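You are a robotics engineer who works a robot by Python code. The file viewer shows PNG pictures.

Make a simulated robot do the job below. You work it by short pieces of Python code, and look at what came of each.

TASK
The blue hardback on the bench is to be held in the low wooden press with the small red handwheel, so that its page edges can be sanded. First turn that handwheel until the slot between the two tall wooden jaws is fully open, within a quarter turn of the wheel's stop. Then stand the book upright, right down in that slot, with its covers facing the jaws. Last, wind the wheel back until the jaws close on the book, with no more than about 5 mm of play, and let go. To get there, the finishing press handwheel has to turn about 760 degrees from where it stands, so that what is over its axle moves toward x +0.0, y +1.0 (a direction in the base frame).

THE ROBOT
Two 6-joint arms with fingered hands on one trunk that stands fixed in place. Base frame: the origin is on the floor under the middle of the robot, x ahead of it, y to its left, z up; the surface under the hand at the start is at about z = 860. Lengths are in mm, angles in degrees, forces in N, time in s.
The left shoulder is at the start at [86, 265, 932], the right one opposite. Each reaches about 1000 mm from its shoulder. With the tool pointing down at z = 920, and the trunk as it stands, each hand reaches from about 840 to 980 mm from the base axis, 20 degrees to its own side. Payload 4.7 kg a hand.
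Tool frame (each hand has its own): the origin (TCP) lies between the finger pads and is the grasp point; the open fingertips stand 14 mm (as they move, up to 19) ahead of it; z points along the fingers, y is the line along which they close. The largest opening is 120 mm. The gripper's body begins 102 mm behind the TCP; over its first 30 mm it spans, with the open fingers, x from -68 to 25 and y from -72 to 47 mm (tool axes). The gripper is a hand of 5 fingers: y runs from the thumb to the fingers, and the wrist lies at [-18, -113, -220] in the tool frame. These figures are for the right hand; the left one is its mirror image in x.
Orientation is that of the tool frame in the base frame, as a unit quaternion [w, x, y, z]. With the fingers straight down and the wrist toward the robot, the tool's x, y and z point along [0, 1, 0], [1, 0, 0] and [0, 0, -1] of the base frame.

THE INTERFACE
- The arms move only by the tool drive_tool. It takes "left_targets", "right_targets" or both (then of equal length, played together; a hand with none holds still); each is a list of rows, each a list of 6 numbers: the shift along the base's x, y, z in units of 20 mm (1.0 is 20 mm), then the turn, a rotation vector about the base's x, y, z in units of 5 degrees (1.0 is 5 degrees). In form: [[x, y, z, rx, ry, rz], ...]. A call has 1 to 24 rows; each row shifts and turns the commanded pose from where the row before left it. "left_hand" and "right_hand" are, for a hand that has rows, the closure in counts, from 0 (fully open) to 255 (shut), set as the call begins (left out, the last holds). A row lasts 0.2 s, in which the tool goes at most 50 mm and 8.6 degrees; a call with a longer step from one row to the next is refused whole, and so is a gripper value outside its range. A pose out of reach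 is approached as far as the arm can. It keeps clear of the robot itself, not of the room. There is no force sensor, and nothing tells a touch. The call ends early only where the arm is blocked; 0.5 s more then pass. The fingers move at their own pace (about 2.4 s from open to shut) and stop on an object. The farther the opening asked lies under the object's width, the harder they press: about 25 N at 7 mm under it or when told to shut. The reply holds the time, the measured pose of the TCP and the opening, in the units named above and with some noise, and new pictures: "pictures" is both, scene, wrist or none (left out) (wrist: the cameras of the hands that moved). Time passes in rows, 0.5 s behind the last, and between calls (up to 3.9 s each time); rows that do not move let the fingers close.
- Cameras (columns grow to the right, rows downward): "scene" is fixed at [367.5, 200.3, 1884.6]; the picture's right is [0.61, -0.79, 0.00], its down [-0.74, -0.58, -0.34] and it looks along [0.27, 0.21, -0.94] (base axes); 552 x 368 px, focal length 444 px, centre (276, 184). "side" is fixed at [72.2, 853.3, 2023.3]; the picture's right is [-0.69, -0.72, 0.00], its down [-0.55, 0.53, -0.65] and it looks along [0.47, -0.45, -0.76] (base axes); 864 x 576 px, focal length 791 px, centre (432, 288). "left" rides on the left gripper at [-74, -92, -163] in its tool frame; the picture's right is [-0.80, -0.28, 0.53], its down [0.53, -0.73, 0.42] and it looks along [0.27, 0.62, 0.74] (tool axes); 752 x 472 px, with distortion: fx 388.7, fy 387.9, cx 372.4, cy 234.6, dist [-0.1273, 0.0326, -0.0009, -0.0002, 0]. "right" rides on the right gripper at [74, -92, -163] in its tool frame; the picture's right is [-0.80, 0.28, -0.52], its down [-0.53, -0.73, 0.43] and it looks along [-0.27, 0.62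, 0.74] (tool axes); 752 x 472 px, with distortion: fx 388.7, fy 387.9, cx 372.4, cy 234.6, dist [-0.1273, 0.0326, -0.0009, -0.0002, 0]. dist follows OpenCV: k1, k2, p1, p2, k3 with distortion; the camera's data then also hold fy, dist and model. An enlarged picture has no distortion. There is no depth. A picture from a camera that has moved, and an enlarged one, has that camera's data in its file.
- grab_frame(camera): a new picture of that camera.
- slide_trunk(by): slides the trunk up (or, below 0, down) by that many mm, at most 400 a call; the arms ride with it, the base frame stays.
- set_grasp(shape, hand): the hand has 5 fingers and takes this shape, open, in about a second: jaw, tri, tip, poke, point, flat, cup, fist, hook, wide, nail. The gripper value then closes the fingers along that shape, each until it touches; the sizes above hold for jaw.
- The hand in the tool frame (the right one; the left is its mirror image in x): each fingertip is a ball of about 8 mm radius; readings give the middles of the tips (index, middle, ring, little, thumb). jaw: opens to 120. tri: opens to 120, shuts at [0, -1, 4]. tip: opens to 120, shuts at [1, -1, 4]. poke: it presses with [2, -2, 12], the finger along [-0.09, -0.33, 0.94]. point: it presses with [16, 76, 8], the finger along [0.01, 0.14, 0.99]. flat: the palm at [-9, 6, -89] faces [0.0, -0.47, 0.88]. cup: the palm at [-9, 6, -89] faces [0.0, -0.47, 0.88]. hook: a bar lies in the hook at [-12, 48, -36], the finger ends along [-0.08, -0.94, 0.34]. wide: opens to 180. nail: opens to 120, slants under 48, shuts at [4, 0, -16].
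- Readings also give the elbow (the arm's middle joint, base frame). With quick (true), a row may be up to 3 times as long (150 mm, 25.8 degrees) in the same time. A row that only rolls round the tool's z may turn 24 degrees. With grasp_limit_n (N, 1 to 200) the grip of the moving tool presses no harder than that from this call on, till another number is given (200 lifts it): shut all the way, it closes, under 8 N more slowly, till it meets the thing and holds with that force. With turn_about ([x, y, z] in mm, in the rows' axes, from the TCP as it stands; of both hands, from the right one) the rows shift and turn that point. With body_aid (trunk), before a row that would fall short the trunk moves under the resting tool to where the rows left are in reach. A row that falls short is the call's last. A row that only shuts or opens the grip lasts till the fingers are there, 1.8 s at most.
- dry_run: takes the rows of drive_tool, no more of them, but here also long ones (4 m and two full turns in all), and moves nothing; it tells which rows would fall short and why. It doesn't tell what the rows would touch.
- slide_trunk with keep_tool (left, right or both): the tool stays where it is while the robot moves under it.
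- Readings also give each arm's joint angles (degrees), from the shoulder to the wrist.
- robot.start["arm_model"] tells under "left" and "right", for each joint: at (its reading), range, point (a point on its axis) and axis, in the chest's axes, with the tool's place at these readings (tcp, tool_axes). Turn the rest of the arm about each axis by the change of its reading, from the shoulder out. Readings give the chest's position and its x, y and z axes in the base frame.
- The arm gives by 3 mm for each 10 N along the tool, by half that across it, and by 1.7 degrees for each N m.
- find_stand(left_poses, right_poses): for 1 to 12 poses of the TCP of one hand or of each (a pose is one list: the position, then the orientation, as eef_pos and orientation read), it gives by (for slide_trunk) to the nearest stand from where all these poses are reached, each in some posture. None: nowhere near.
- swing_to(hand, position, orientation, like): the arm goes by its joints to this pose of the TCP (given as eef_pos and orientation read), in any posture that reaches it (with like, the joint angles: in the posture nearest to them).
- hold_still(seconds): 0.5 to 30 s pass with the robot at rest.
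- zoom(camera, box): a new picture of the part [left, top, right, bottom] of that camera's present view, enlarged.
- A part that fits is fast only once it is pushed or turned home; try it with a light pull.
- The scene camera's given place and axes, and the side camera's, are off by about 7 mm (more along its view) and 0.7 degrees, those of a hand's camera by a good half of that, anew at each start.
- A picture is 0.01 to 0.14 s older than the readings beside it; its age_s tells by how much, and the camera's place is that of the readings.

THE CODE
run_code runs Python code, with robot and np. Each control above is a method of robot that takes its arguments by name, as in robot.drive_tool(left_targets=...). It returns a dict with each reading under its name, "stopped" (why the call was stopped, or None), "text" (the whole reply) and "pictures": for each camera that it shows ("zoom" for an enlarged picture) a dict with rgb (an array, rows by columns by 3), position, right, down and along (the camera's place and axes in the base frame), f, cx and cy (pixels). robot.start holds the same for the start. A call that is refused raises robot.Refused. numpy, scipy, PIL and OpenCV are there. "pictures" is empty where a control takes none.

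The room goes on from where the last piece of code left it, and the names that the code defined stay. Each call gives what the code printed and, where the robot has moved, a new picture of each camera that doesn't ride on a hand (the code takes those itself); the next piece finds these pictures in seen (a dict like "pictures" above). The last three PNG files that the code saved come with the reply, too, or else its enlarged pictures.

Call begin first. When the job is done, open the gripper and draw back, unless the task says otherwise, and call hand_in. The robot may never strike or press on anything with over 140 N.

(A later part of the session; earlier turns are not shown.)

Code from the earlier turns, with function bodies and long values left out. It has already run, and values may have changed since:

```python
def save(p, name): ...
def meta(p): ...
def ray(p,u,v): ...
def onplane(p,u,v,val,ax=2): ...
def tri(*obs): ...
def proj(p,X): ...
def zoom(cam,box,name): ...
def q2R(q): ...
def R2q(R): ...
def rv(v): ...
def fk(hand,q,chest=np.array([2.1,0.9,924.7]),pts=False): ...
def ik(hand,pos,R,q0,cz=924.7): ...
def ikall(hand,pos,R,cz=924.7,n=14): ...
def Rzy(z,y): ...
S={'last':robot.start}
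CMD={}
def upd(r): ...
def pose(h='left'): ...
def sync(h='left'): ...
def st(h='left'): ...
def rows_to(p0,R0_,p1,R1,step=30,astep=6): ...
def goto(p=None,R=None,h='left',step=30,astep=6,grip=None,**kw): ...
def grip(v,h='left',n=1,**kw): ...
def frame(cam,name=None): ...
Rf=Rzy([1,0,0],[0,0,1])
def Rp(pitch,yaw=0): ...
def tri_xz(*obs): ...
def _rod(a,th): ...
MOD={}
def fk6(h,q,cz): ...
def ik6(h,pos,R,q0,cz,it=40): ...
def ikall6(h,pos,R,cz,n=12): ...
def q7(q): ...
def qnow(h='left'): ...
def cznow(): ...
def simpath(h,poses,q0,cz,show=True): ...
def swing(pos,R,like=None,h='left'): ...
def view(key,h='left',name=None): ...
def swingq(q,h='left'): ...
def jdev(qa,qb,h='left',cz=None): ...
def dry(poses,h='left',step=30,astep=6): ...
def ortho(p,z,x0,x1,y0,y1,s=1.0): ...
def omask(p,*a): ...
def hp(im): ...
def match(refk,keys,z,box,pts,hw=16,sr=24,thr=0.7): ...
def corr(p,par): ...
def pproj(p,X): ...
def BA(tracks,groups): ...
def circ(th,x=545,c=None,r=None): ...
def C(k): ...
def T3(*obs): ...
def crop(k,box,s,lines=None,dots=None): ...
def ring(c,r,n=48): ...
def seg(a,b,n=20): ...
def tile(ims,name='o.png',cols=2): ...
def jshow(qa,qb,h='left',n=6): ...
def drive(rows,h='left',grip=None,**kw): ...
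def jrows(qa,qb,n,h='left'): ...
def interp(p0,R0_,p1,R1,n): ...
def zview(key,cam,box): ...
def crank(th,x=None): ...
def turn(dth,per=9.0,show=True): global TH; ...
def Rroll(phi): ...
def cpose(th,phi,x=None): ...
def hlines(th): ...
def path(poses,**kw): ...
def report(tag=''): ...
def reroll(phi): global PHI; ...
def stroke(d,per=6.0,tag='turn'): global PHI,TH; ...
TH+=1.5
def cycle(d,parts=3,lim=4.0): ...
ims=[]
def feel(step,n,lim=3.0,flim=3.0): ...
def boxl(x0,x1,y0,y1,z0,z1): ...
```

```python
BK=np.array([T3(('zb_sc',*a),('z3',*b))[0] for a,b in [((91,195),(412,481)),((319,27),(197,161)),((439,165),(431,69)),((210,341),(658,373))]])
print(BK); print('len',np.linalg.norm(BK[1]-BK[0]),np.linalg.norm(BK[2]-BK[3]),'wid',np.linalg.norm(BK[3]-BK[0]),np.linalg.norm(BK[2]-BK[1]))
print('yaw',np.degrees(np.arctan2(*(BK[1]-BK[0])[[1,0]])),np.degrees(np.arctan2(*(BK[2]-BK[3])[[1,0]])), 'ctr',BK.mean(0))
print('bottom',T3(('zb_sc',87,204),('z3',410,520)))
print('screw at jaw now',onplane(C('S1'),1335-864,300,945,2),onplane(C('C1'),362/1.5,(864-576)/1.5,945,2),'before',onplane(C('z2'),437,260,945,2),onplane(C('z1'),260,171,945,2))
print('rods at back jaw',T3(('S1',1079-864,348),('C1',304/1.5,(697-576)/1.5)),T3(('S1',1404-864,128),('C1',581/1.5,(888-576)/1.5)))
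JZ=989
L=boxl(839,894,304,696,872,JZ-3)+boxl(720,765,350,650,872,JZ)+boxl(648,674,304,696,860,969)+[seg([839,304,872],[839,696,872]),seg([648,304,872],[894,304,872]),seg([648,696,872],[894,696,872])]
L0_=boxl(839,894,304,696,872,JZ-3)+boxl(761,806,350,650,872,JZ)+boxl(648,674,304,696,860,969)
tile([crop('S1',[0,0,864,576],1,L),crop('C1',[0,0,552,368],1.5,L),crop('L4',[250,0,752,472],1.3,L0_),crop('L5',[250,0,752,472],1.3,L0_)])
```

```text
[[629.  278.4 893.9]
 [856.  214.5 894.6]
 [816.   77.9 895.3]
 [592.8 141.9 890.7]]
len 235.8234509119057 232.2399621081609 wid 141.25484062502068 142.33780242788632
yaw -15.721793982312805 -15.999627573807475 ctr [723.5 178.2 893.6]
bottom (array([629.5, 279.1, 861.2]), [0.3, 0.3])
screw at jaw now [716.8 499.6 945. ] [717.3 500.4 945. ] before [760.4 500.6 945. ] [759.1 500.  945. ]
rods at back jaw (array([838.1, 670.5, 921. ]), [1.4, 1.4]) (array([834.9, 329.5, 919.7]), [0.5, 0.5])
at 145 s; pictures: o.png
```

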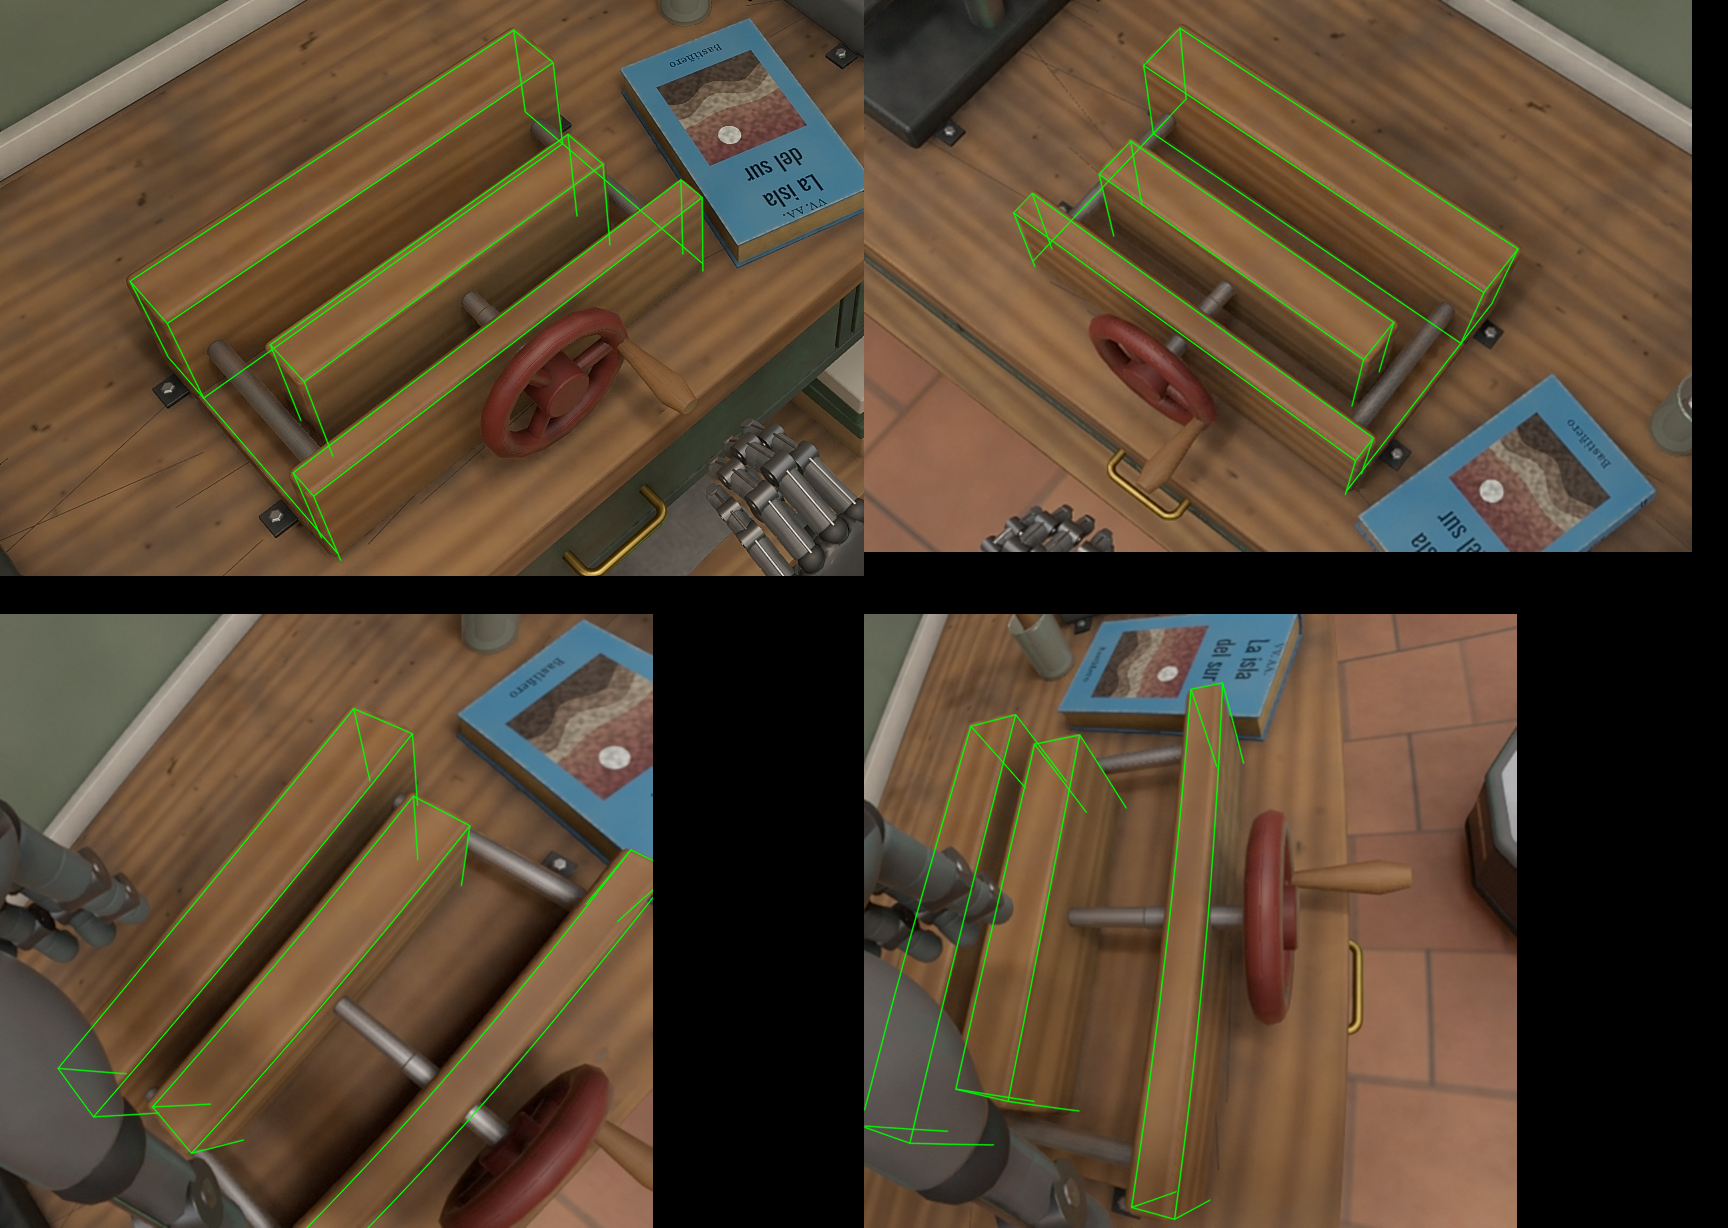

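```python
def tilt_pose(a,yaw,yc,xh=495,depth=48,hy=0):
    # head edge middle at (xh,yc), book axis yawed; tilt a about the tail's lower edge; hy = hand yaw against the book
    Rz=rv([0,0,yaw]); piv=np.array([xh,yc,860.])+Rz@[235,0,0]
    Rb=Rz@rv([0,a,0]); return piv+Rb@np.array([-235+depth,0,17]), Rb@rv([0,0,hy])@Rf
res=[]
for cz in (900,1000,1100,1200,1300,1400):
  for yaw in (-16,0):
    for hy in (-25,0,25):
        end=tilt_pose(90,yaw,190,hy=hy)
        for q in ikall6('left',*end,cz,6):
            if q[1]>100: continue
            o=simpath('left',[tilt_pose(a,yaw,190,hy=hy) for a in range(87,-1,-3)],q,cz,False)
            Q=np.array([a[0] for a in o]); e=max(a[1] for a in o); dq=max(a[2] for a in o)
            print(cz,yaw,hy,'q90',np.round(q),'q0',np.round(Q[-1]),'min|q5| %.0f e %.0f dq %.0f'%(np.abs(Q[:,4]).min(),e,dq))
```

```text
900 -16 -25 q90 [  87.   27.   72. -125.  112. -148.] q0 [  11.   25.  137. -114.   15. -172.] min|q5| 15 e 142 dq 15
900 -16 -25 q90 [  87.   27.   72.   55. -112.   32.] q0 [ 11.  24. 137.  68. -16. -21.] min|q5| 16 e 8 dq 20
900 0 -25 q90 [  84.   32.   78. -131.  114. -139.] q0 [   9.   14.  144. -153.   22. -172.] min|q5| 22 e 86 dq 7
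900 0 -25 q90 [  84.   32.   78.   49. -114.   41.] q0 [  9.  14. 144.  27. -22.   1.] min|q5| 22 e 87 dq 10
1000 -16 -25 q90 [  75.   24.   83.   53. -110.   33.] q0 [  1.  16. 128. 119. -23. -81.] min|q5| 20 e 0 dq 19
1000 -16 -25 q90 [  75.   24.   83. -127.  110. -147.] q0 [   6.   25.  117.  -35.   23. -172.] min|q5| 17 e 576 dq 34
1000 0 -25 q90 [  72.   30.   89.   48. -111.   43.] q0 [ -3.   7. 133.  93. -15. -72.] min|q5| 15 e 56 dq 27
1000 0 -25 q90 [  72.   30.   89. -132.  111. -137.] q0 [   1.   22.  121.  -23.   13. -172.] min|q5| 13 e 700 dq 94
1100 -16 -25 q90 [  64.   21.   90. -131.  106. -149.] q0 [   4.   19.   99.  -27.   41. -172.] min|q5| 22 e 663 dq 22
1100 -16 -25 q90 [  64.   21.   90.   49. -106.   31.] q0 [  -4.   11.  115.  137.  -37. -107.] min|q5| 25 e 0 dq 16
1100 0 -25 q90 [  61.   27.   95.   44. -107.   41.] q0 [  -9.    4.  120.  135.  -27. -118.] min|q5| 18 e 3 dq 22
1100 0 -25 q90 [  61.   27.   95. -136.  107. -139.] q0 [   0.   16.   99.  -16.   35. -172.] min|q5| 13 e 779 dq 59
1200 -16 -25 q90 [  54.   17.   93.   44. -101.   25.] q0 [  -6.    8.   99.  145.  -51. -122.] min|q5| 29 e 0 dq 13
1200 -16 -25 q90 [  54.   17.   93. -136.  101. -155.] q0 [   6.   15.   76.  -24.   59. -172.] min|q5| 27 e 723 dq 17
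1200 -16 0 q90 [  57.    7.   96.   15. -113.    7.] q0 [ -13.   -5.  105.  148.  -39. -145.] min|q5| 21 e 0 dq 19
1200 -16 25 q90 [  57.   -6.   97.  -20. -112.  -18.] q0 [ -17.  -21.  104.  160.  -39. -172.] min|q5| 17 e 68 dq 22
1200 -16 25 q90 [ 57.  -6.  97. 160. 112. 162.] q0 [-17. -21. 104. -20.  39.   1.] min|q5| 14 e 555 dq 207
1200 0 -25 q90 [  51.   23.   98. -141.  101. -143.] q0 [   3.   12.   76.  -14.   55. -172.] min|q5| 16 e 820 dq 48
1200 0 -25 q90 [  51.   23.   98.   39. -101.   37.] q0 [ -11.    2.  103.  149.  -42. -136.] min|q5| 20 e 0 dq 19
1200 0 0 q90 [  56.   12.   97.   10. -115.   16.] q0 [ -15.  -13.  106.  157.  -37. -167.] min|q5| 15 e 0 dq 28
1200 0 25 q90 [  58.   -0.   94.  -25. -114.   -9.] q0 [ -17.  -23.  102.  164.  -42. -172.] min|q5| 8 e 130 dq 44
1200 0 25 q90 [ 58.  -0.  94. 155. 114. 171.] q0 [-15. -23. 100. 164. -45. 157.] min|q5| 9 e 381 dq 80
1300 -16 -25 q90 [ 45.  14.  91.  40. -94.  18.] q0 [  -3.    7.   78.  150.  -66. -133.] min|q5| 33 e 0 dq 12
1300 -16 -25 q90 [  45.   14.   91. -140.   94. -162.] q0 [  18.   12.   36.  -21.   85. -172.] min|q5| 31 e 795 dq 14
1300 -16 0 q90 [  48.    3.   96.   10. -104.    3.] q0 [ -10.   -3.   85.  158.  -54. -157.] min|q5| 22 e 0 dq 18
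1300 -16 25 q90 [  47.  -10.   96.  -24. -100.  -19.] q0 [ -13.  -15.   85.  164.  -54. -172.] min|q5| 13 e 74 dq 28
1300 -16 25 q90 [ 47. -10.  96. 156. 100. 161.] q0 [-13. -15.  84.  -8.  55.  -8.] min|q5| 12 e 569 dq 188
1300 0 -25 q90 [  42.   19.   97. -146.   92. -150.] q0 [  15.   10.   36.  -11.   82. -172.] min|q5| 18 e 866 dq 31
1300 0 -25 q90 [ 42.  19.  97.  34. -92.  30.] q0 [  -8.    2.   83.  156.  -57. -148.] min|q5| 22 e 0 dq 18
1300 0 0 q90 [  46.    8.   97.    5. -105.   13.] q0 [ -12.   -9.   86.  164.  -53. -172.] min|q5| 12 e 24 dq 32
1300 0 25 q90 [  48.   -4.   93.  -28. -104.   -7.] q0 [-10. -19.  80.   3.  61. -27.] min|q5| 0 e 95 dq 45
1400 -16 -25 q90 [ 38.  10.  86.  37. -84.  10.] q0 [   5.    6.   48.  154.  -84. -145.] min|q5| 35 e 0 dq 11
1400 -16 -25 q90 [  38.   10.   86. -143.   84. -170.] q0 [  35.    8.    2.  -12.  106. -172.] min|q5| 34 e 846 dq 45
1400 -16 0 q90 [ 39.  -0.  92.   6. -92.  -2.] q0 [  -3.   -2.   58.  164.  -73. -166.] min|q5| 21 e 7 dq 18
1400 -16 25 q90 [ 38. -13.  92. -26. -87. -17.] q0 [  -6.  -11.   60.  164.  -71. -172.] min|q5| 8 e 129 dq 42
1400 -16 25 q90 [ 38. -13.  92. 154.  87. 163.] q0 [ -4. -10.  57.  -0.  74. -12.] min|q5| 13 e 745 dq 180
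1400 0 -25 q90 [ 34.  15.  92.  31. -82.  23.] q0 [  -0.    3.   56.  161.  -76. -157.] min|q5| 22 e 0 dq 17
1400 0 -25 q90 [  34.   15.   92. -149.   82. -157.] q0 [ 170.   34.    2. -104.  114. -172.] min|q5| 20 e 1541 dq 144
1400 0 0 q90 [ 38.   5.  93.   1. -93.  11.] q0 [  -5.   -6.   60.  164.  -71. -172.] min|q5| 9 e 79 dq 43
1400 0 25 q90 [ 40.  -7.  88. -30. -91.  -4.] q0 [  -0.  -14.   51. -164.  -81.  152.] min|q5| 8 e 60 dq 43
at 145 s; pictures: none, as the robot has not moved
```

```python
def chk(tag,poses,q,cz):
    o=simpath('left',poses,q,cz,False); Q=np.array([a[0] for a in o]); rg=MOD['left'][3]
    marg=np.minimum(Q-rg[:,0],rg[:,1]-Q).min(0)
    print(f'{tag:10s}','end',np.round(Q[-1]),'marg',np.round(marg),'min|q5| %.0f e %.0f dq %.0f'%(np.abs(Q[:,4]).min(),max(a[1] for a in o),max(a[2] for a in o)))
    return Q[-1]
for cz in (1264,1330,1400):
    print('cz',cz)
    Pw=(np.array([723.5,178,875.]),Rp(90,-106)); Pw2=(np.array([595,172,877.]),Rp(90,-112))
    for q in ikall6('left',*Pw,cz,8):
        if q[4]<0: print('wide',q); chk('slide',interp(*Pw,*Pw2,6),q,cz)
    for yaw,hy in ((-22,0),(-22,-10),(-28,0)):
        end=tilt_pose(90,yaw,216,485,55,hy)
        q=ik6('left',*end,[45,14,91,30,-94,15],cz)[0]; print(yaw,hy,'q90',np.round(q),end[0])
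        chk('tilt',[tilt_pose(a,yaw,216,485,55,hy) for a in range(87,-1,-3)],q,cz)
        Rs=rv([0,90,0])@rv([0,0,hy])@Rf
        A=(end[0]+[0,0,150],end[1]); B=(np.array([805,500,1200.]),Rs); Cc=(np.array([805,500,1050.]),Rs)
        chk('carry',interp(*end,*A,5)+interp(*A,*B,10)+interp(*B,*Cc,5),q,cz)
```

```text
cz 1264
-22 0 q90 [  49.    5.  100.   16. -109.    1.] [ 718.7  121.6 1040. ]
tilt       end [ -11.    1.   93.  155.  -51. -147.] marg [52. 24. 10.  9.  7. 25.] min|q5| 23 e 0 dq 17
carry      end [ 50.  42.  70.  38. -86.   1.] marg [105.  29.  44. 124.   0. 161.] min|q5| 86 e 33 dq 6
-22 -10 q90 [  48.   10.   98.   29. -105.    9.] [ 718.7  121.6 1040. ]
tilt       end [  -8.    6.   90.  153.  -55. -137.] marg [55. 29. 13. 11. 11. 35.] min|q5| 27 e 0 dq 14
carry      end [ 50.  45.  65.  49. -83.   2.] marg [106.  34.  46. 114.   0. 154.] min|q5| 83 e 0 dq 7
-28 0 q90 [  49.    3.  100.   18. -109.   -3.] [ 707.5   97.7 1040. ]
tilt       end [ -10.    3.   91.  153.  -53. -141.] marg [54. 26. 11. 11.  7. 31.] min|q5| 27 e 0 dq 14
carry      end [ 50.  42.  70.  38. -86.   1.] marg [105.  27.  44. 123.   0. 163.] min|q5| 86 e 35 dq 6
cz 1330
-22 0 q90 [  43.    3.   98.   13. -102.   -3.] [ 718.7  121.6 1040. ]
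tilt       end [  -8.    2.   78.  159.  -61. -153.] marg [53. 24. 16.  5. 14. 19.] min|q5| 24 e 0 dq 16
carry      end [ 45.  40.  69.  37. -80.  -0.] marg [111.  27.  44. 124.   0. 163.] min|q5| 80 e 5 dq 6
-22 -10 q90 [ 42.   8.  96.  26. -99.   4.] [ 718.7  121.6 1040. ]
tilt       end [  -5.    5.   75.  156.  -66. -144.] marg [55. 28. 20.  8. 17. 28.] min|q5| 29 e 0 dq 13
carry      end [ 46.  42.  64.  48. -77.  -0.] marg [111.  32.  46. 114.   4. 157.] min|q5| 77 e 0 dq 6
-28 0 q90 [  43.    1.   99.   14. -103.   -7.] [ 707.5   97.7 1040. ]
tilt       end [  -7.    3.   76.  157.  -64. -147.] marg [54. 24. 17.  7. 14. 25.] min|q5| 29 e 0 dq 13
carry      end [ 45.  40.  69.  37. -80.  -0.] marg [111.  25.  44. 124.   0. 165.] min|q5| 80 e 8 dq 6
cz 1400
-22 0 q90 [ 37.   0.  95.  10. -93.  -7.] [ 718.7  121.6 1040. ]
tilt       end [  -2.    2.   58.  163.  -75. -159.] marg [54. 23. 24.  1. 23. 13.] min|q5| 25 e 0 dq 15
carry      end [ 42.  37.  65.  35. -73.  -3.] marg [105.  24.  44. 125.   5. 165.] min|q5| 73 e 0 dq 6
-22 -10 q90 [ 37.   5.  92.  23. -91.  -1.] [ 718.7  121.6 1040. ]
tilt       end [   1.    5.   54.  158.  -79. -151.] marg [56. 28. 28.  6. 25. 21.] min|q5| 31 e 0 dq 12
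carry      end [ 42.  39.  59.  47. -70.  -4.] marg [105.  29.  46. 115.   9. 160.] min|q5| 70 e 0 dq 6
-28 0 q90 [ 37.  -1.  95.  12. -94. -12.] [ 707.5   97.7 1040. ]
tilt       end [  -1.    4.   56.  160.  -77. -154.] marg [55. 22. 25.  4. 22. 18.] min|q5| 30 e 0 dq 13
carry      end [ 42.  37.  65.  35. -73.  -3.] marg [105.  22.  44. 125.   4. 162.] min|q5| 73 e 0 dq 6
at 145 s; pictures: none, as the robot has not moved
```

```python
def chk(tag,poses,q,cz,h='left'):
    o=simpath(h,poses,q,cz,False); Q=np.array([a[0] for a in o]); rg=MOD[h][3]
    marg=np.minimum(Q-rg[:,0],rg[:,1]-Q).min(0)
    print(f'{tag:10s}','end',np.round(Q[-1]),'marg',np.round(marg),'min|q5| %.0f e %.0f dq %.0f'%(np.abs(Q[:,4]).min(),max(a[1] for a in o),max(a[2] for a in o)))
    return Q[-1]
def Rwide(byaw,lean=0,side=0):  # right hand across the book; lean>0: fingers point forward, side>0: fingers point left
    return rv([0,0,byaw])@rv([side,0,0])@rv([0,-lean,0])@Rzy([0,0,-1],[0,1,0])
sync('right')
for cz in (1200,1264,1330):
  for lean in (0,15):
    print('cz',cz,'lean',lean)
    p0,R0_=pose('right'); p0=p0+[0,0,cz-cznow()]
    A=(np.array([690,130,1200.]),Rwide(-50,0)); B=(np.array([723.5,178,1000.]),Rwide(-15.8,lean)); Cc=(np.array([723.5,178,877.]),Rwide(-15.8,lean)); D=(np.array([595,190,877.]),Rwide(-22,lean))
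    q=chk('toA',interp(p0,R0_,*A,10),qnow('right'),cz,'right'); q=chk('toB',interp(*A,*B,8),q,cz,'right'); q=chk('down',interp(*B,*Cc,4),q,cz,'right')
    print('    elbow,wrist',fk6('right',q,cz)[2][[2,4]].tolist())
    q=chk('slide',interp(*Cc,*D,4),q,cz,'right')
print('brush tip',T3(('sc',485,155),('si',416,149)),'jar',T3(('sc',454,181),('si',417,203)))
print('pot rim',T3(('R0',365,330),('si',513,153),('R1',275,372)))
print('switch',T3(('R0',244,437),('si',540,257),('R1',196,436)))
```

```text
cz 1200 lean 0
toA        end [  83.   -8.   76.   20. -113.    5.] marg [ 54.  15.  40. 144.   0. 148.] min|q5| 113 e 32 dq 8
toB        end [ 72. -12.  55.  32. -92. -35.] marg [ 89.  11.  53. 132.   4. 137.] min|q5| 92 e 0 dq 6
down       end [ 64. -15.  50.  27. -82. -43.] marg [100.   8.  48. 134.  25. 129.] min|q5| 82 e 0 dq 3
    elbow,wrist [[430.0414916166022, -87.89721512890296, 1019.989028669092], [709.8101530887628, 63.987551492565984, 1097.2800619141572]]
slide      end [  42.  -23.   86.    4. -100.  -39.] marg [108.   0.  58. 142.  15. 132.] min|q5| 88 e 102 dq 11
cz 1200 lean 15
toA        end [  83.   -8.   76.   20. -113.    5.] marg [ 54.  15.  40. 144.   0. 148.] min|q5| 113 e 32 dq 8
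toB        end [ 66. -18.  69.  16. -92. -41.] marg [ 89.   5.  67. 145.   4. 131.] min|q5| 92 e 0 dq 6
down       end [ 55. -20.  65.  11. -81. -49.] marg [107.   3.  63. 150.  25. 123.] min|q5| 81 e 0 dq 3
    elbow,wrist [[385.3050598308151, -63.9202115206479, 974.8355491548907], [654.3715925197165, 79.67964524228576, 1094.4028677517451]]
slide      end [ 34. -23.  97. -16. -97. -57.] marg [100.   0.  47. 148.  18. 115.] min|q5| 85 e 242 dq 9
cz 1264 lean 0
toA        end [  75.  -12.   80.   14. -111.    1.] marg [ 55.  11.  42. 147.   0. 147.] min|q5| 111 e 39 dq 10
toB        end [ 67. -14.  54.  29. -88. -39.] marg [ 97.   9.  52. 135.   7. 133.] min|q5| 88 e 0 dq 6
down       end [ 61. -15.  44.  27. -75. -47.] marg [105.   8.  42. 136.  30. 125.] min|q5| 75 e 0 dq 4
    elbow,wrist [[421.40661524261776, -88.74646459222585, 1068.8242897217349], [709.8097999198285, 63.985615219695646, 1097.2834474051303]]
slide      end [ 37. -23.  82.   3. -93. -44.] marg [103.   0.  54. 143.  22. 128.] min|q5| 81 e 110 dq 12
cz 1264 lean 15
toA        end [  75.  -12.   80.   14. -111.    1.] marg [ 55.  11.  42. 147.   0. 147.] min|q5| 111 e 39 dq 10
toB        end [ 60. -19.  68.  13. -87. -45.] marg [ 97.   4.  64. 151.   6. 127.] min|q5| 87 e 0 dq 6
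down       end [ 51. -21.  60.  10. -74. -52.] marg [113.   2.  58. 152.  31. 120.] min|q5| 74 e 0 dq 4
    elbow,wrist [[371.1109700619594, -66.91038497462728, 1019.6526012727808], [654.3731844439221, 79.67975331596917, 1094.4051363951162]]
slide      end [ 27. -23.  94. -16. -88. -61.] marg [ 93.   0.  50. 148.  27. 111.] min|q5| 78 e 250 dq 9
cz 1330 lean 0
toA        end [  67.  -16.   83.    9. -108.   -4.] marg [ 56.   7.  44. 148.   0. 147.] min|q5| 108 e 45 dq 12
toB        end [ 63. -15.  50.  27. -82. -43.] marg [105.   7.  48. 137.  10. 129.] min|q5| 82 e 0 dq 7
down       end [ 61. -15.  32.  29. -64. -53.] marg [108.   8.  30. 135.  37. 119.] min|q5| 64 e 0 dq 7
    elbow,wrist [[422.487922699506, -88.38963848976235, 1136.8596323018555], [709.7835588786876, 63.956976117264645, 1097.2990372130566]]
slide      end [ 33. -23.  76.   4. -84. -47.] marg [ 99.   0.  46. 143.  31. 123.] min|q5| 72 e 103 dq 16
cz 1330 lean 15
toA        end [  67.  -16.   83.    9. -108.   -4.] marg [ 56.   7.  44. 148.   0. 147.] min|q5| 108 e 45 dq 12
toB        end [ 55. -21.  64.  11. -81. -49.] marg [105.   2.  62. 153.  10. 123.] min|q5| 81 e 0 dq 6
down       end [ 49. -21.  52.  11. -64. -55.] marg [115.   2.  50. 153.  38. 117.] min|q5| 64 e 0 dq 5
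    elbow,wrist [[364.6029866388874, -71.86905802131176, 1074.891567515614], [654.3730585922897, 79.67791867404159, 1094.4078706497755]]
slide      end [ 23. -23.  88. -14. -79. -62.] marg [ 89.   0.  56. 150.  36. 110.] min|q5| 69 e 235 dq 10
brush tip (array([ 899.1,   87.9, 1079.3]), [0.1, 0.1]) jar (array([888. ,  94.6, 952.7]), [3.2, 3.2])
pot rim (array([ 799.5,  -70.2, 1030.8]), [11.2, 5.2, 6.4])
switch (array([669.8, -24.9, 880.6]), [1.1, 0.2, 1.0])
at 145 s; pictures: none, as the robot has not moved
```

```python
def RwideL(byaw,lean,side,sg):
    return rv([0,0,byaw])@rv([side,0,0])@rv([0,-lean,0])@Rzy([0,0,-1],[0,sg,0])
for cz in (1264,1360,1450):
  for sg in (-1,1):
    for lean in (0,15,30,45):
        Cc=(np.array([723.5,178,877.]),RwideL(-15.8,lean,0,sg)); D=(np.array([595,190,877.]),RwideL(-22,lean,0,sg))
        for q in ikall6('left',*Cc,cz,8):
            if q[4]<0 and q[1]<100:
                print(cz,sg,lean,np.round(q),end=' | '); chk('slide',interp(*Cc,*D,5),q,cz)
```

```text
1264 1 0 [  45.   -8.   74.  -42. -112.   74.] | slide      end [  27.  -18.  105.  -57. -111.   51.] marg [ 93.   5.  39. 107.   2. 102.] min|q5| 111 e 0 dq 7
1264 1 15 [  37.  -11.   87.  -44. -102.   78.] | slide      end [ 19. -21. 114. -52. -99.  56.] marg [ 85.   2.  30. 112.  13.  99.] min|q5| 99 e 0 dq 6
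1264 1 30 [ 28. -14.  96. -45. -88.  83.] | slide      end [ 10. -23. 121. -46. -83.  62.] marg [ 76.   0.  23. 118.  27.  93.] min|q5| 83 e 10 dq 5
1264 1 45 [ 20. -16. 100. -45. -71.  90.] | slide      end [  1. -23. 123. -38. -65.  68.] marg [ 67.   0.  21. 120.  44.  86.] min|q5| 65 e 20 dq 5
1360 1 0 [  41.   -9.   63.  -40. -100.   83.] | slide      end [  20.  -18.   96.  -53. -100.   61.] marg [ 86.   5.  48. 111.  13.  94.] min|q5| 100 e 0 dq 8
1360 1 15 [ 32. -11.  77. -43. -90.  86.] | slide      end [ 12. -20. 105. -50. -86.  66.] marg [ 78.   3.  39. 114.  25.  90.] min|q5| 86 e 0 dq 6
1360 1 30 [ 23. -13.  85. -45. -76.  91.] | slide      end [  3. -22. 110. -44. -70.  71.] marg [ 69.   1.  34. 118.  39.  85.] min|q5| 70 e 0 dq 6
1360 1 45 [ 16. -15.  89. -48. -59. 101.] | slide      end [ -4. -22. 111. -39. -52.  78.] marg [ 62.   1.  33. 117.  57.  76.] min|q5| 52 e 0 dq 5
1450 1 0 [ 42.  -8.  47. -39. -88.  93.] | slide      end [ 17. -16.  84. -51. -90.  71.] marg [ 83.   7.  55. 113.  24.  84.] min|q5| 90 e 0 dq 10
1450 1 15 [ 31. -10.  63. -44. -79.  95.] | slide      end [  8. -18.  93. -48. -76.  76.] marg [ 74.   5.  51. 116.  36.  81.] min|q5| 76 e 0 dq 7
1450 1 30 [ 22. -12.  71. -48. -65. 102.] | slide      end [  1. -19.  97. -45. -59.  82.] marg [ 67.   4.  47. 116.  50.  74.] min|q5| 59 e 0 dq 6
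1450 1 45 [ 16. -13.  74. -55. -50. 115.] | slide      end [ -5. -18.  97. -45. -41.  93.] marg [ 61.   5.  47. 111.  67.  61.] min|q5| 41 e 0 dq 5
at 145 s; pictures: none, as the robot has not moved
```

```python
r=upd(robot.slide_trunk(by=136,keep_tool='right')); sync('left'); sync('right'); st('left'); st('right')
cz=cznow()
A=(np.array([500,380,1200.]),Rf); B=(np.array([690,280,1330.]),Rf)
q=chk('toA',interp(*CMD['left'],*A,5),qnow(),cz); qB=chk('toB',interp(*A,*B,6),q,cz)
qC=qB.copy(); qC[4]=-35; jshow(qB,qC)
p,R,_,_=fk6('left',qC,cz)
Wa=(np.array([723.5,178,1060.]),RwideL(-15.8,12,0,1)); Wb=(np.array([723.5,178,880.]),Wa[1]); Wc=(np.array([595,195,880.]),RwideL(-22,12,0,1))
q=chk('toWa',interp(p,R,*Wa,12),qC,cz); q=chk('down',interp(*Wa,*Wb,5),q,cz); q=chk('slide',interp(*Wb,*Wc,5),q,cz)
```

```text
t=145.9 left p=[458.  434.8 947.2] z=[1.0, 0.006, -0.004] y=[0.004, -0.01, 1.0] gap=44.8 q=[-24.4  25.1 107.6  24.5  44.4  -0.8] chest=1268.8 err=[0. 0. 0.] rerr=[0. 0. 0.]
t=145.9 right p=[ 710.2   21.6 1553.6] z=[-0.001, -0.001, -1.0] y=[1.0, -0.001, -0.001] gap=119.7 q=[ 121.     8.7   35.4   13.7 -115.5   25.3] chest=1268.8 err=[0. 0. 0.] rerr=[0. 0. 0.]
toA        end [-11.  40. 144. 113.  29. -85.] marg [42. 50.  0. 51. 78. 87.] min|q5| 25 e 0 dq 26
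toB        end [  29.   20.  129.  161.   35. -147.] marg [62. 43.  1.  3. 80. 25.] min|q5| 29 e 0 dq 17
(44, 0, array([ 457.2,  146.3, 1330. ]), array([ 690. ,  280. , 1421.1]))
   [ 690.  280. 1330.] [1.0, -0.0, 0.0] elbow [319.8 394.3 941.5] wrist [ 469.7  297.9 1216.5]
   [ 659.   247.5 1369.3] [0.97, -0.11, 0.2] elbow [319.8 394.3 941.5] wrist [ 469.7  297.9 1216.5]
   [ 617.5  216.2 1398.7] [0.9, -0.24, 0.38] elbow [319.8 394.3 941.5] wrist [ 469.7  297.9 1216.5]
   [ 568.1  187.8 1416.3] [0.77, -0.36, 0.52] elbow [319.8 394.3 941.5] wrist [ 469.7  297.9 1216.5]
   [ 513.6  164.  1421.1] [0.61, -0.48, 0.63] elbow [319.8 394.3 941.5] wrist [ 469.7  297.9 1216.5]
   [ 457.2  146.3 1412.9] [0.42, -0.59, 0.69] elbow [319.8 394.3 941.5] wrist [ 469.7  297.9 1216.5]
toWa       end [  54.   -6.   93.  -43. -115.   66.] marg [72.  0.  7. 11.  0. 28.] min|q5| 11 e 153 dq 53
down       end [  38.  -10.   85.  -43. -104.   77.] marg [104.  13.  52. 121.   0.  95.] min|q5| 104 e 38 dq 4
slide      end [  20.  -20.  113.  -52. -102.   55.] marg [ 86.   3.  31. 112.  11.  99.] min|q5| 102 e 0 dq 6
at 146 s; pictures: scene, side
```

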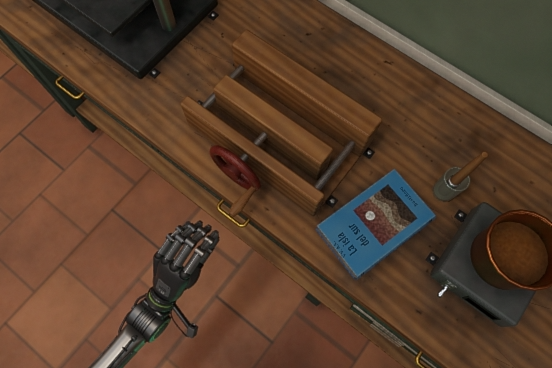

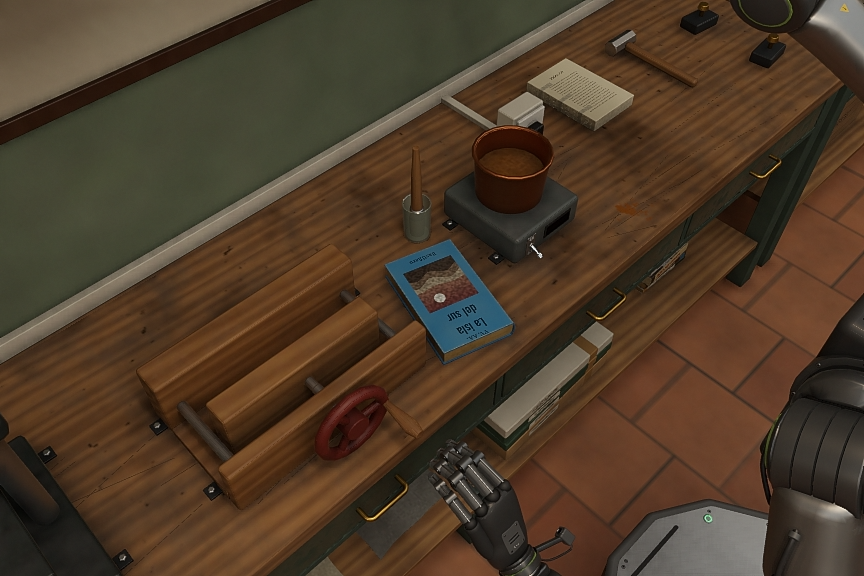

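```python
print(S['last']['text'][-400:])
tg=(np.array([720,-120,1400.]),Rp(60,10))
chk('right',interp(*CMD['right'],*tg,8),qnow('right'),cznow(),'right')
if dry([tg],'right'):
    goto(*tg,h='right'); st('right')
    r=upd(robot.slide_trunk(by=131)); sync('left'); sync('right'); st('left'); st('right')
```

```text
, 68.3, 5.0], [-32.9, 69.1, 0.3], [-51.2, 67.4, -21.3], [-0.4, -69.2, 3.5]]
right_joint angles: [121.0, 8.7, 0.0, 35.4, 13.7, -115.5, 25.3]
right_elbow: [432.1, -124.6, 1516.5]
right hand out of reach, approached as far as the arm can: row 1
trunk travel left (down, up): [-746.0, 194.0]
chest position: [3.6, 3.1, 1268.8]
chest axes: [[1.0, 0.0, -0.0029], [0.0, 1.0, -0.0018], [0.0029, 0.0018, 1.0]]
right      end [  77.   15.  108.   15. -114.   19.] marg [ 57.  32.  36. 149.   0. 147.] min|q5| 114 e 55 dq 15
right hand would fall short: row 1, 2, 3, 4, 5, 6, 7 (row 1: joint 5 at its end (1 is at the shoulder); short by 29.0 mm and 4.0 degrees; another posture of the arm reaches the last pose; with body_aid the robot looks for a place from which the rows are in reach)
at 146 s; pictures: scene, side
```

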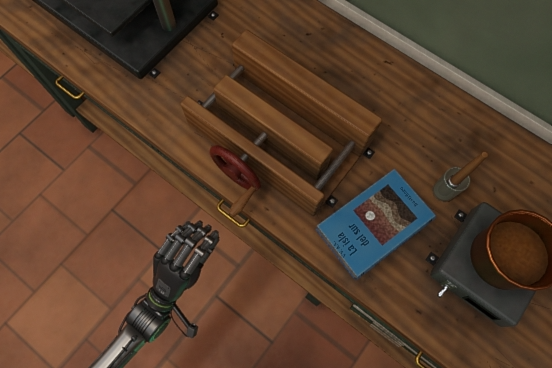

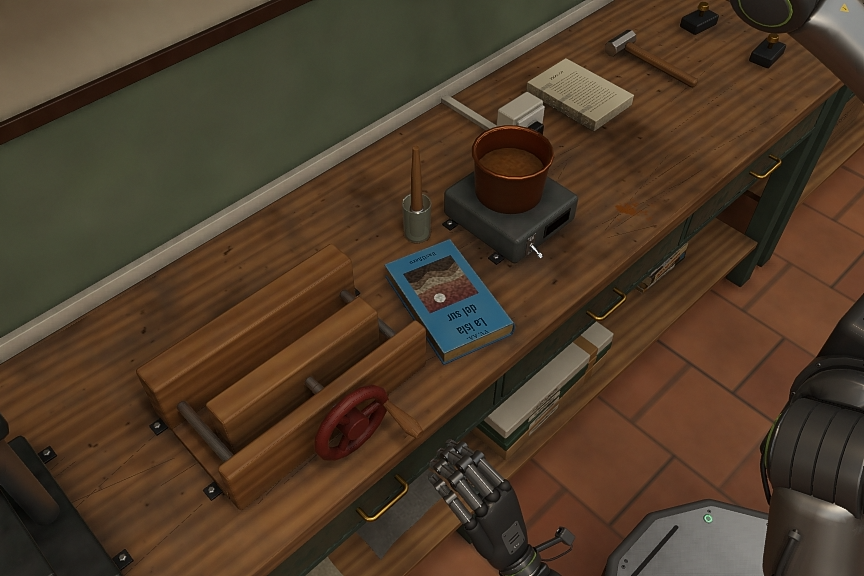

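```python
qr=np.array([50,25,105,15,-95,22.]); jshow(qnow('right'),qr,'right')
rows=jrows(qnow('right'),qr,16,'right'); print(len(rows),robot.dry_run(right_targets=rows[:24])['text'])
```

```text
(91, 0, array([ 704.9, -288.9, 1165.2]), array([ 842.7,   16.3, 1558.3]))
   [ 704.9   16.3 1558.3] [0.0, 0.0, -1.0] elbow [ 433.8 -125.4 1518.2] wrist [ 590.4   -1.9 1778. ]
   [ 778.2  -41.3 1490.1] [0.07, 0.07, -0.99] elbow [ 488.7 -176.7 1433.3] wrist [ 648.4  -72.6 1699.6]
   [ 825.3 -106.7 1410.4] [0.15, 0.1, -0.98] elbow [ 517.  -231.4 1337.6] wrist [ 679.  -142.3 1608. ]
   [ 842.7 -174.1 1325.3] [0.23, 0.11, -0.97] elbow [ 516.8 -287.3 1238.3] wrist [ 680.2 -206.4 1510.4]
   [ 829.8 -236.9 1241.5] [0.31, 0.08, -0.95] elbow [ 487.9 -341.9 1142.8] wrist [ 652.7 -261.  1414.1]
   [ 788.4 -288.9 1165.2] [0.38, 0.03, -0.93] elbow [ 432.8 -393.1 1058.2] wrist [ 599.4 -303.6 1325.7]
16 every row is in reach
right fingertips at the last pose, as now bent (base frame): [[856.0, -285.0, 1182.0], [856.0, -305.0, 1180.0], [853.0, -325.0, 1184.0], [842.0, -343.0, 1203.0], [729.0, -281.0, 1132.0]]
at 146 s; pictures: scene, side
```

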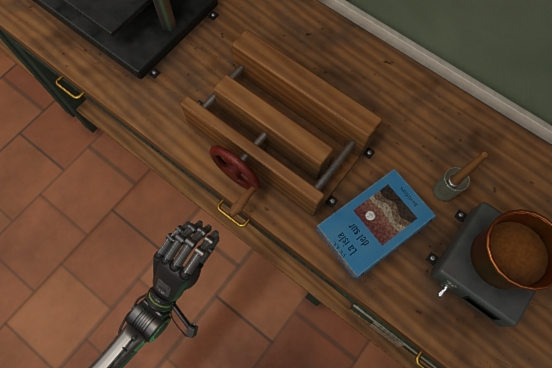

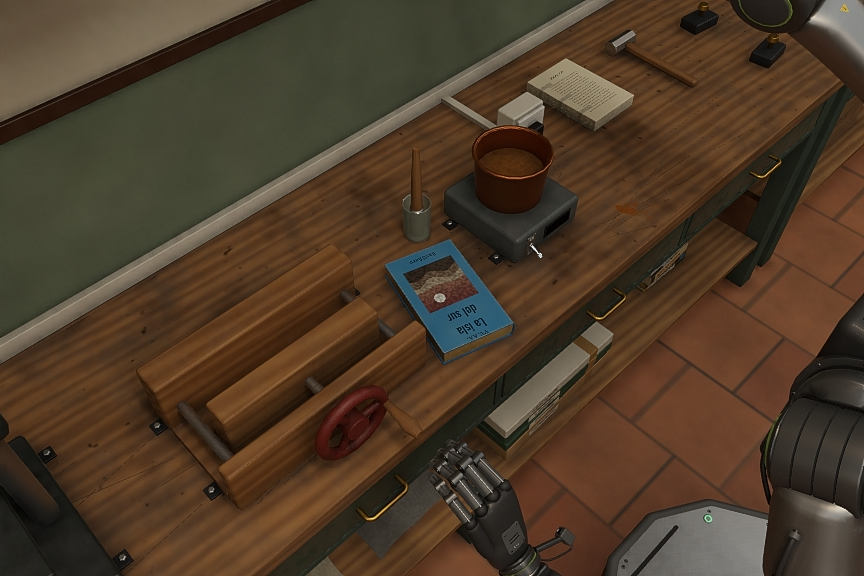

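```python
qm=np.array([90,14,76,14,-112,23.]); qr=np.array([55,25,105,15,-100,22.]); jshow(qnow('right'),qm,'right',4); jshow(qm,qr,'right',4)
rows=jrows(qnow('right'),qm,8,'right')+jrows(qm,qr,8,'right'); t=robot.dry_run(right_targets=rows)['text']; print(len(rows),t)
if t.startswith('every row'):
    drive(rows,'right'); st('right')
    r=upd(robot.slide_trunk(by=131)); sync('left'); sync('right'); st('left'); st('right')
```

```text
(18, 0, array([ 704.9,  -92.2, 1423.9]), array([ 788.5,   16.3, 1558.3]))
   [ 704.9   16.3 1558.3] [0.0, 0.0, -1.0] elbow [ 433.8 -125.4 1518.2] wrist [ 590.4   -1.9 1778. ]
   [ 747.2  -16.  1519.6] [0.08, 0.04, -1.0] elbow [ 475.7 -158.1 1456.3] wrist [ 617.3  -45.2 1729.3]
   [ 775.6  -52.9 1474.1] [0.15, 0.07, -0.99] elbow [ 504.4 -192.8 1387.9] wrist [ 630.1  -89.5 1672.2]
   [ 788.5  -92.2 1423.9] [0.23, 0.09, -0.97] elbow [ 518.6 -228.7 1315.5] wrist [ 627.8 -132.4 1608.9]
(24, 0, array([ 784.5, -277. , 1209.1]), array([ 810.1,  -92.2, 1423.9]))
   [ 788.5  -92.2 1423.9] [0.23, 0.09, -0.97] elbow [ 518.6 -228.7 1315.5] wrist [ 627.8 -132.4 1608.9]
   [ 808.3 -158.1 1351.2] [0.28, 0.09, -0.95] elbow [ 516.8 -281.7 1236. ] wrist [ 636.8 -192.8 1527.5]
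   [ 806.6 -221.  1278.3] [0.33, 0.06, -0.94] elbow [ 494.8 -333.8 1159.2] wrist [ 625.4 -245.9 1446.4]
   [ 784.5 -277.  1209.1] [0.38, 0.02, -0.93] elbow [ 454.1 -383.5 1089.4] wrist [ 595.5 -290.1 1369.8]
16 every row is in reach
right fingertips at the last pose, as now bent (base frame): [[853.0, -272.0, 1226.0], [852.0, -292.0, 1224.0], [849.0, -312.0, 1228.0], [838.0, -331.0, 1247.0], [725.0, -269.0, 1176.0]]
t=150.5 right p=[ 787.1 -276.9 1202.2] z=[0.371, 0.014, -0.928] y=[0.926, -0.072, 0.37] gap=119.7 q=[  54.9   24.9  105.2   14.9 -100.1   21.9] chest=1267.9 err=[-2.7 -5.2 -2.2] rerr=[-0.1 -0.   0.1]
t=152.6 left p=[ 457.8  436.8 1076.9] z=[1.0, 0.005, -0.003] y=[0.003, -0.009, 1.0] gap=44.8 q=[-24.4  25.2 107.2  24.5  44.7  -0.6] chest=1399.3 err=[0. 0. 0.] rerr=[0. 0. 0.]
t=152.6 right p=[ 786.6 -276.6 1332.9] z=[0.372, 0.013, -0.928] y=[0.926, -0.073, 0.37] gap=119.7 q=[  54.7   24.9  105.3   14.8 -100.1   21.9] chest=1399.3 err=[0. 0. 0.] rerr=[0. 0. 0.]
at 153 s; pictures: scene, side
```

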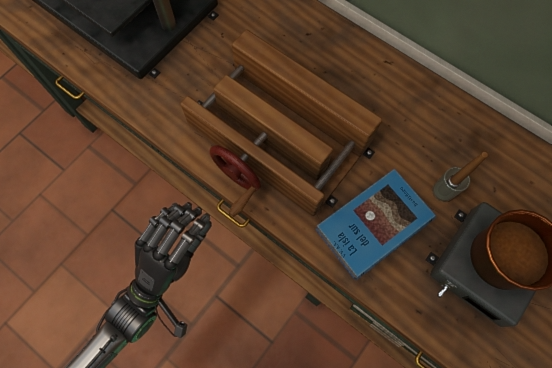

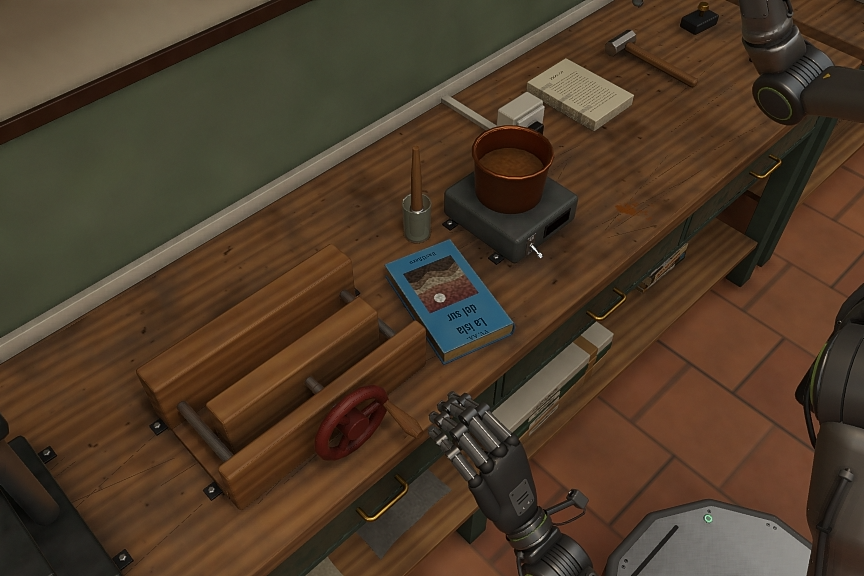

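```python
cz=cznow()
Wa=(np.array([723.5,178,1040.]),RwideL(-15.8,12,0,1))
qWa,e=ik6('left',*Wa,[40,-8,75,-40,-95,85],cz); print(qWa,e)
qB=np.array([10,12,105,0,22,10.]); qC=qB.copy(); qC[4]=-25
jshow(qnow(),qB); jshow(qB,qC,n=3); jshow(qC,qWa)
```

```text
[  40.2   -9.8   86.8  -43.4 -107.5   74.8] 0.13548635056007804
(22, 0, array([ 456.4,  265. , 1081.2]), array([ 683.7,  435.6, 1244.7]))
   [ 456.4  435.6 1081.2] [1.0, 0.0, 0.0] elbow [ -83.1  441.  1039.3] wrist [236.3 454.2 967.4]
   [ 508.3  403.1 1101.5] [1.0, -0.04, 0.04] elbow [ -32.5  427.6 1016.8] wrist [293.2 433.  980.8]
   [ 557.9  369.7 1128.1] [0.99, -0.08, 0.07] elbow [  20.4  412.1 1000.9] wrist [ 348.   409.3 1001.1]
   [ 604.3  335.4 1161. ] [0.99, -0.11, 0.1] elbow [ 74.3 394.3 992. ] wrist [ 399.8  383.3 1028.2]
   [ 646.5  300.4 1199.9] [0.98, -0.14, 0.12] elbow [128.2 374.3 990.2] wrist [ 447.4  355.  1061.7]
   [ 683.7  265.  1244.7] [0.98, -0.16, 0.15] elbow [181.  352.2 995.3] wrist [ 489.9  324.6 1101.1]
(21, 0, array([ 683.7,  265. , 1058.2]), array([ 736.7,  304.6, 1244.7]))
   [ 683.7  265.  1244.7] [0.98, -0.16, 0.15] elbow [181.  352.2 995.3] wrist [ 489.9  324.6 1101.1]
   [ 728.6  283.4 1156.5] [0.97, -0.07, -0.24] elbow [181.  352.2 995.3] wrist [ 489.9  324.6 1101.1]
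   [ 733.9  304.6 1058.2] [0.8, 0.01, -0.6] elbow [181.  352.2 995.3] wrist [ 489.9  324.6 1101.1]
(61, 36, array([ 723.4,  178. , 1004.2]), array([ 770.5,  304.6, 1058.2]))
   [ 733.9  304.6 1058.2] [0.8, 0.01, -0.6] elbow [181.  352.2 995.3] wrist [ 489.9  324.6 1101.1]
   [ 759.1  283.7 1026.9] [0.65, -0.01, -0.76] elbow [ 225.   316.1 1003. ] wrist [ 529.2  285.3 1120.9]
   [ 770.   261.7 1008.5] [0.49, -0.04, -0.87] elbow [ 265.5  278.4 1017.1] wrist [ 564.3  241.3 1146.4]
   [ 767.1  237.3 1004.6] [0.36, -0.06, -0.93] elbow [ 301.4  239.5 1037.1] wrist [ 594.   193.1 1177.2]
   [ 751.4  209.7 1015.3] [0.26, -0.07, -0.96] elbow [ 331.8  199.8 1062.1] wrist [ 616.8  141.1 1212.7]
   [ 723.4  178.  1040.1] [0.2, -0.06, -0.98] elbow [ 355.8  159.9 1091.2] wrist [ 631.6   86.  1251.9]
at 153 s; pictures: none, as the robot has not moved
```

```python
qB=np.array([22,10,105,0,22,10.]); qC=qB.copy(); qC[4]=-25
jshow(qnow(),qB,n=4); jshow(qC,qWa)
def jgo(qb,n=None,h='left',check=True):
    sync(h); qa=qnow(h); qb=np.array(qb,float)
    if n is None: n=max(2,int(np.ceil(np.abs(qb-qa).max()/5)))
    rows=jrows(qa,qb,n,h)
    if check:
        t=robot.dry_run(**{h+'_targets':rows[:24]})['text']
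        if not t.startswith('every row'): print(t); raise RuntimeError('dry run fails')
    drive(rows,h); st(h)
def cross(to,h='left'):
    q=qnow(h).copy(); q[4]=3*np.sign(q[4]); jgo(q,h=h)
    q=qnow(h).copy(); q[4]=to; jgo(q,n=int(np.ceil(abs(to-qnow(h)[4])/7.5)),h=h)
jgo(qB); cross(-25)
```

```text
(41, 0, array([ 456.4,  217. , 1081.2]), array([ 705.1,  435.6, 1369. ]))
   [ 456.4  435.6 1081.2] [1.0, 0.0, 0.0] elbow [ -83.1  441.  1039.3] wrist [236.3 454.2 967.4]
   [ 563.2  368.8 1149.8] [0.99, -0.08, 0.12] elbow [  33.7  413.9 1000.2] wrist [ 361.2  407.8 1010.5]
   [ 649.1  295.3 1247.4] [0.96, -0.16, 0.24] elbow [154.7 376.2 995. ] wrist [ 468.4  350.3 1086. ]
   [ 705.1  217.  1369. ] [0.91, -0.21, 0.35] elbow [ 268.4  328.  1023.4] wrist [ 547.9  283.7 1188.6]
(62, 1, array([ 723.4,  178. , 1039.2]), array([ 814.7,  245.6, 1195.1]))
   [ 793.4  245.6 1195.1] [0.9, -0.07, -0.43] elbow [ 268.4  328.  1023.4] wrist [ 547.9  283.7 1188.6]
   [ 812.3  232.8 1139.7] [0.75, -0.07, -0.65] elbow [ 291.4  295.  1031.6] wrist [ 571.1  250.4 1196.4]
   [ 812.7  221.8 1093.7] [0.59, -0.08, -0.81] elbow [ 312.   261.4 1042.7] wrist [ 591.6  213.7 1206.8]
   [ 796.3  210.3 1060.5] [0.43, -0.08, -0.9] elbow [ 329.8  227.5 1056.6] wrist [ 608.9  173.9 1219.6]
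   [ 765.7  196.3 1042.4] [0.3, -0.08, -0.95] elbow [ 344.5  193.6 1072.9] wrist [ 622.5  131.2 1234.7]
   [ 723.4  178.  1040.1] [0.2, -0.06, -0.98] elbow [ 355.8  159.9 1091.2] wrist [ 631.6   86.  1251.9]
t=156.8 left p=[ 706.6  217.4 1365.7] z=[0.914, -0.213, 0.344] y=[-0.356, -0.016, 0.934] gap=44.8 q=[ 21.8  10.  105.8   0.1  21.7   9.9] chest=1400.4 err=[ 0.1 -0.7  0.9] rerr=[ 0.1 -0.3  0.1]
t=158.2 left p=[ 760.6  225.6 1305. ] z=[0.986, -0.166, 0.033] y=[-0.039, -0.035, 0.999] gap=44.8 q=[ 21.8   9.8 105.6   1.3   3.2   9. ] chest=1400.4 err=[ 1.3 -0.5 -0.7] rerr=[-0.4  0.2 -0.5]
t=159.7 left p=[ 796.   243.3 1190.1] z=[0.895, -0.084, -0.438] y=[0.435, -0.051, 0.899] gap=44.8 q=[ 21.9  10.2 105.4   2.2 -25.    8.5] chest=1400.4 err=[-0.7  1.  -1.2] rerr=[ 0.1  0.1 -0.1]
at 160 s; pictures: scene, side
```

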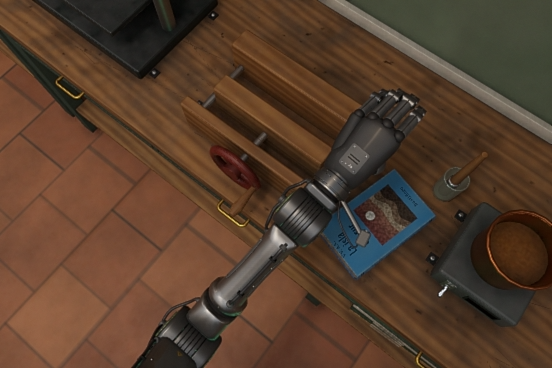

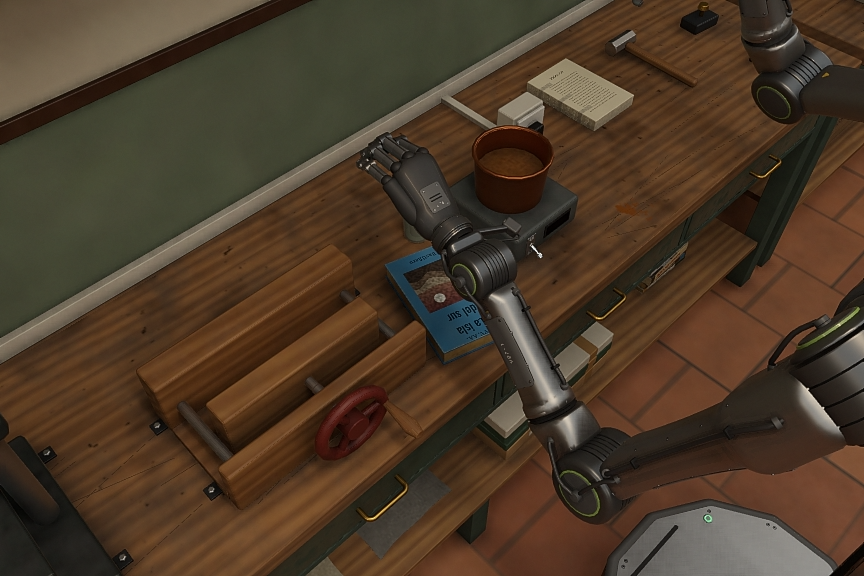

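```python
jgo(qWa)
sync(); goto(*Wa); st()
r=upd(robot.set_grasp(shape='wide',hand='left')); print(r['left_finger_gap'],r['left_fingertips'])
for g in (55,20):
    r=grip(g); print(g,r['left_finger_gap'],r['left_fingertips'])
    p,R=pose(); print(np.array([R@np.array(t) for t in r['left_fingertips']]))
view('L8',name='l8.png');
```

```text
t=164.3 left p=[ 727.7  176.7 1034.7] z=[0.195, -0.059, -0.979] y=[0.271, 0.962, -0.004] gap=44.8 q=[  40.2   -9.8   86.8  -43.3 -107.4   75. ] chest=1398.6 err=[-0.6 -1.9  1.6] rerr=[ 0.3  0.2 -0.1]
t=165.0 left p=[ 724.7  179.7 1039.4] z=[0.197, -0.059, -0.979] y=[0.271, 0.962, -0.004] gap=44.8 q=[  40.1   -9.7   88.1  -43.5 -108.2   74.2] chest=1398.6 err=[ 1.2  1.7 -0.6] rerr=[-0.2  0.2  0.1]
171.9 [[-7.6, 96.0, -16.7], [13.7, 94.5, -16.2], [33.0, 96.8, -20.5], [54.7, 88.0, -39.2], [0.4, -98.9, -18.2]]
55 140.6 [[-7.0, 78.9, -3.4], [12.6, 78.8, -1.3], [32.9, 79.3, -6.0], [51.2, 77.5, -29.4], [-0.8, -79.0, -4.1]]
[[ 27.3  74.3   4.4]
 [  9.3  79.3  -1.6]
 [-10.7  85.4  -1.1]
 [-33.   89.9  18.1]
 [-21.5 -76.    4.5]]
20 165.3 [[-7.0, 91.3, -12.0], [13.7, 91.2, -12.5], [32.8, 91.4, -15.0], [53.5, 87.6, -39.3], [0.4, -93.5, -12.0]]
[[ 29.   86.7  12.8]
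 [  9.4  92.1   9.1]
 [ -9.   97.5   7.6]
 [-34.3 100.8  27.2]
 [-28.1 -89.2  12. ]]
at 169 s; pictures: scene, side, l8.png
```

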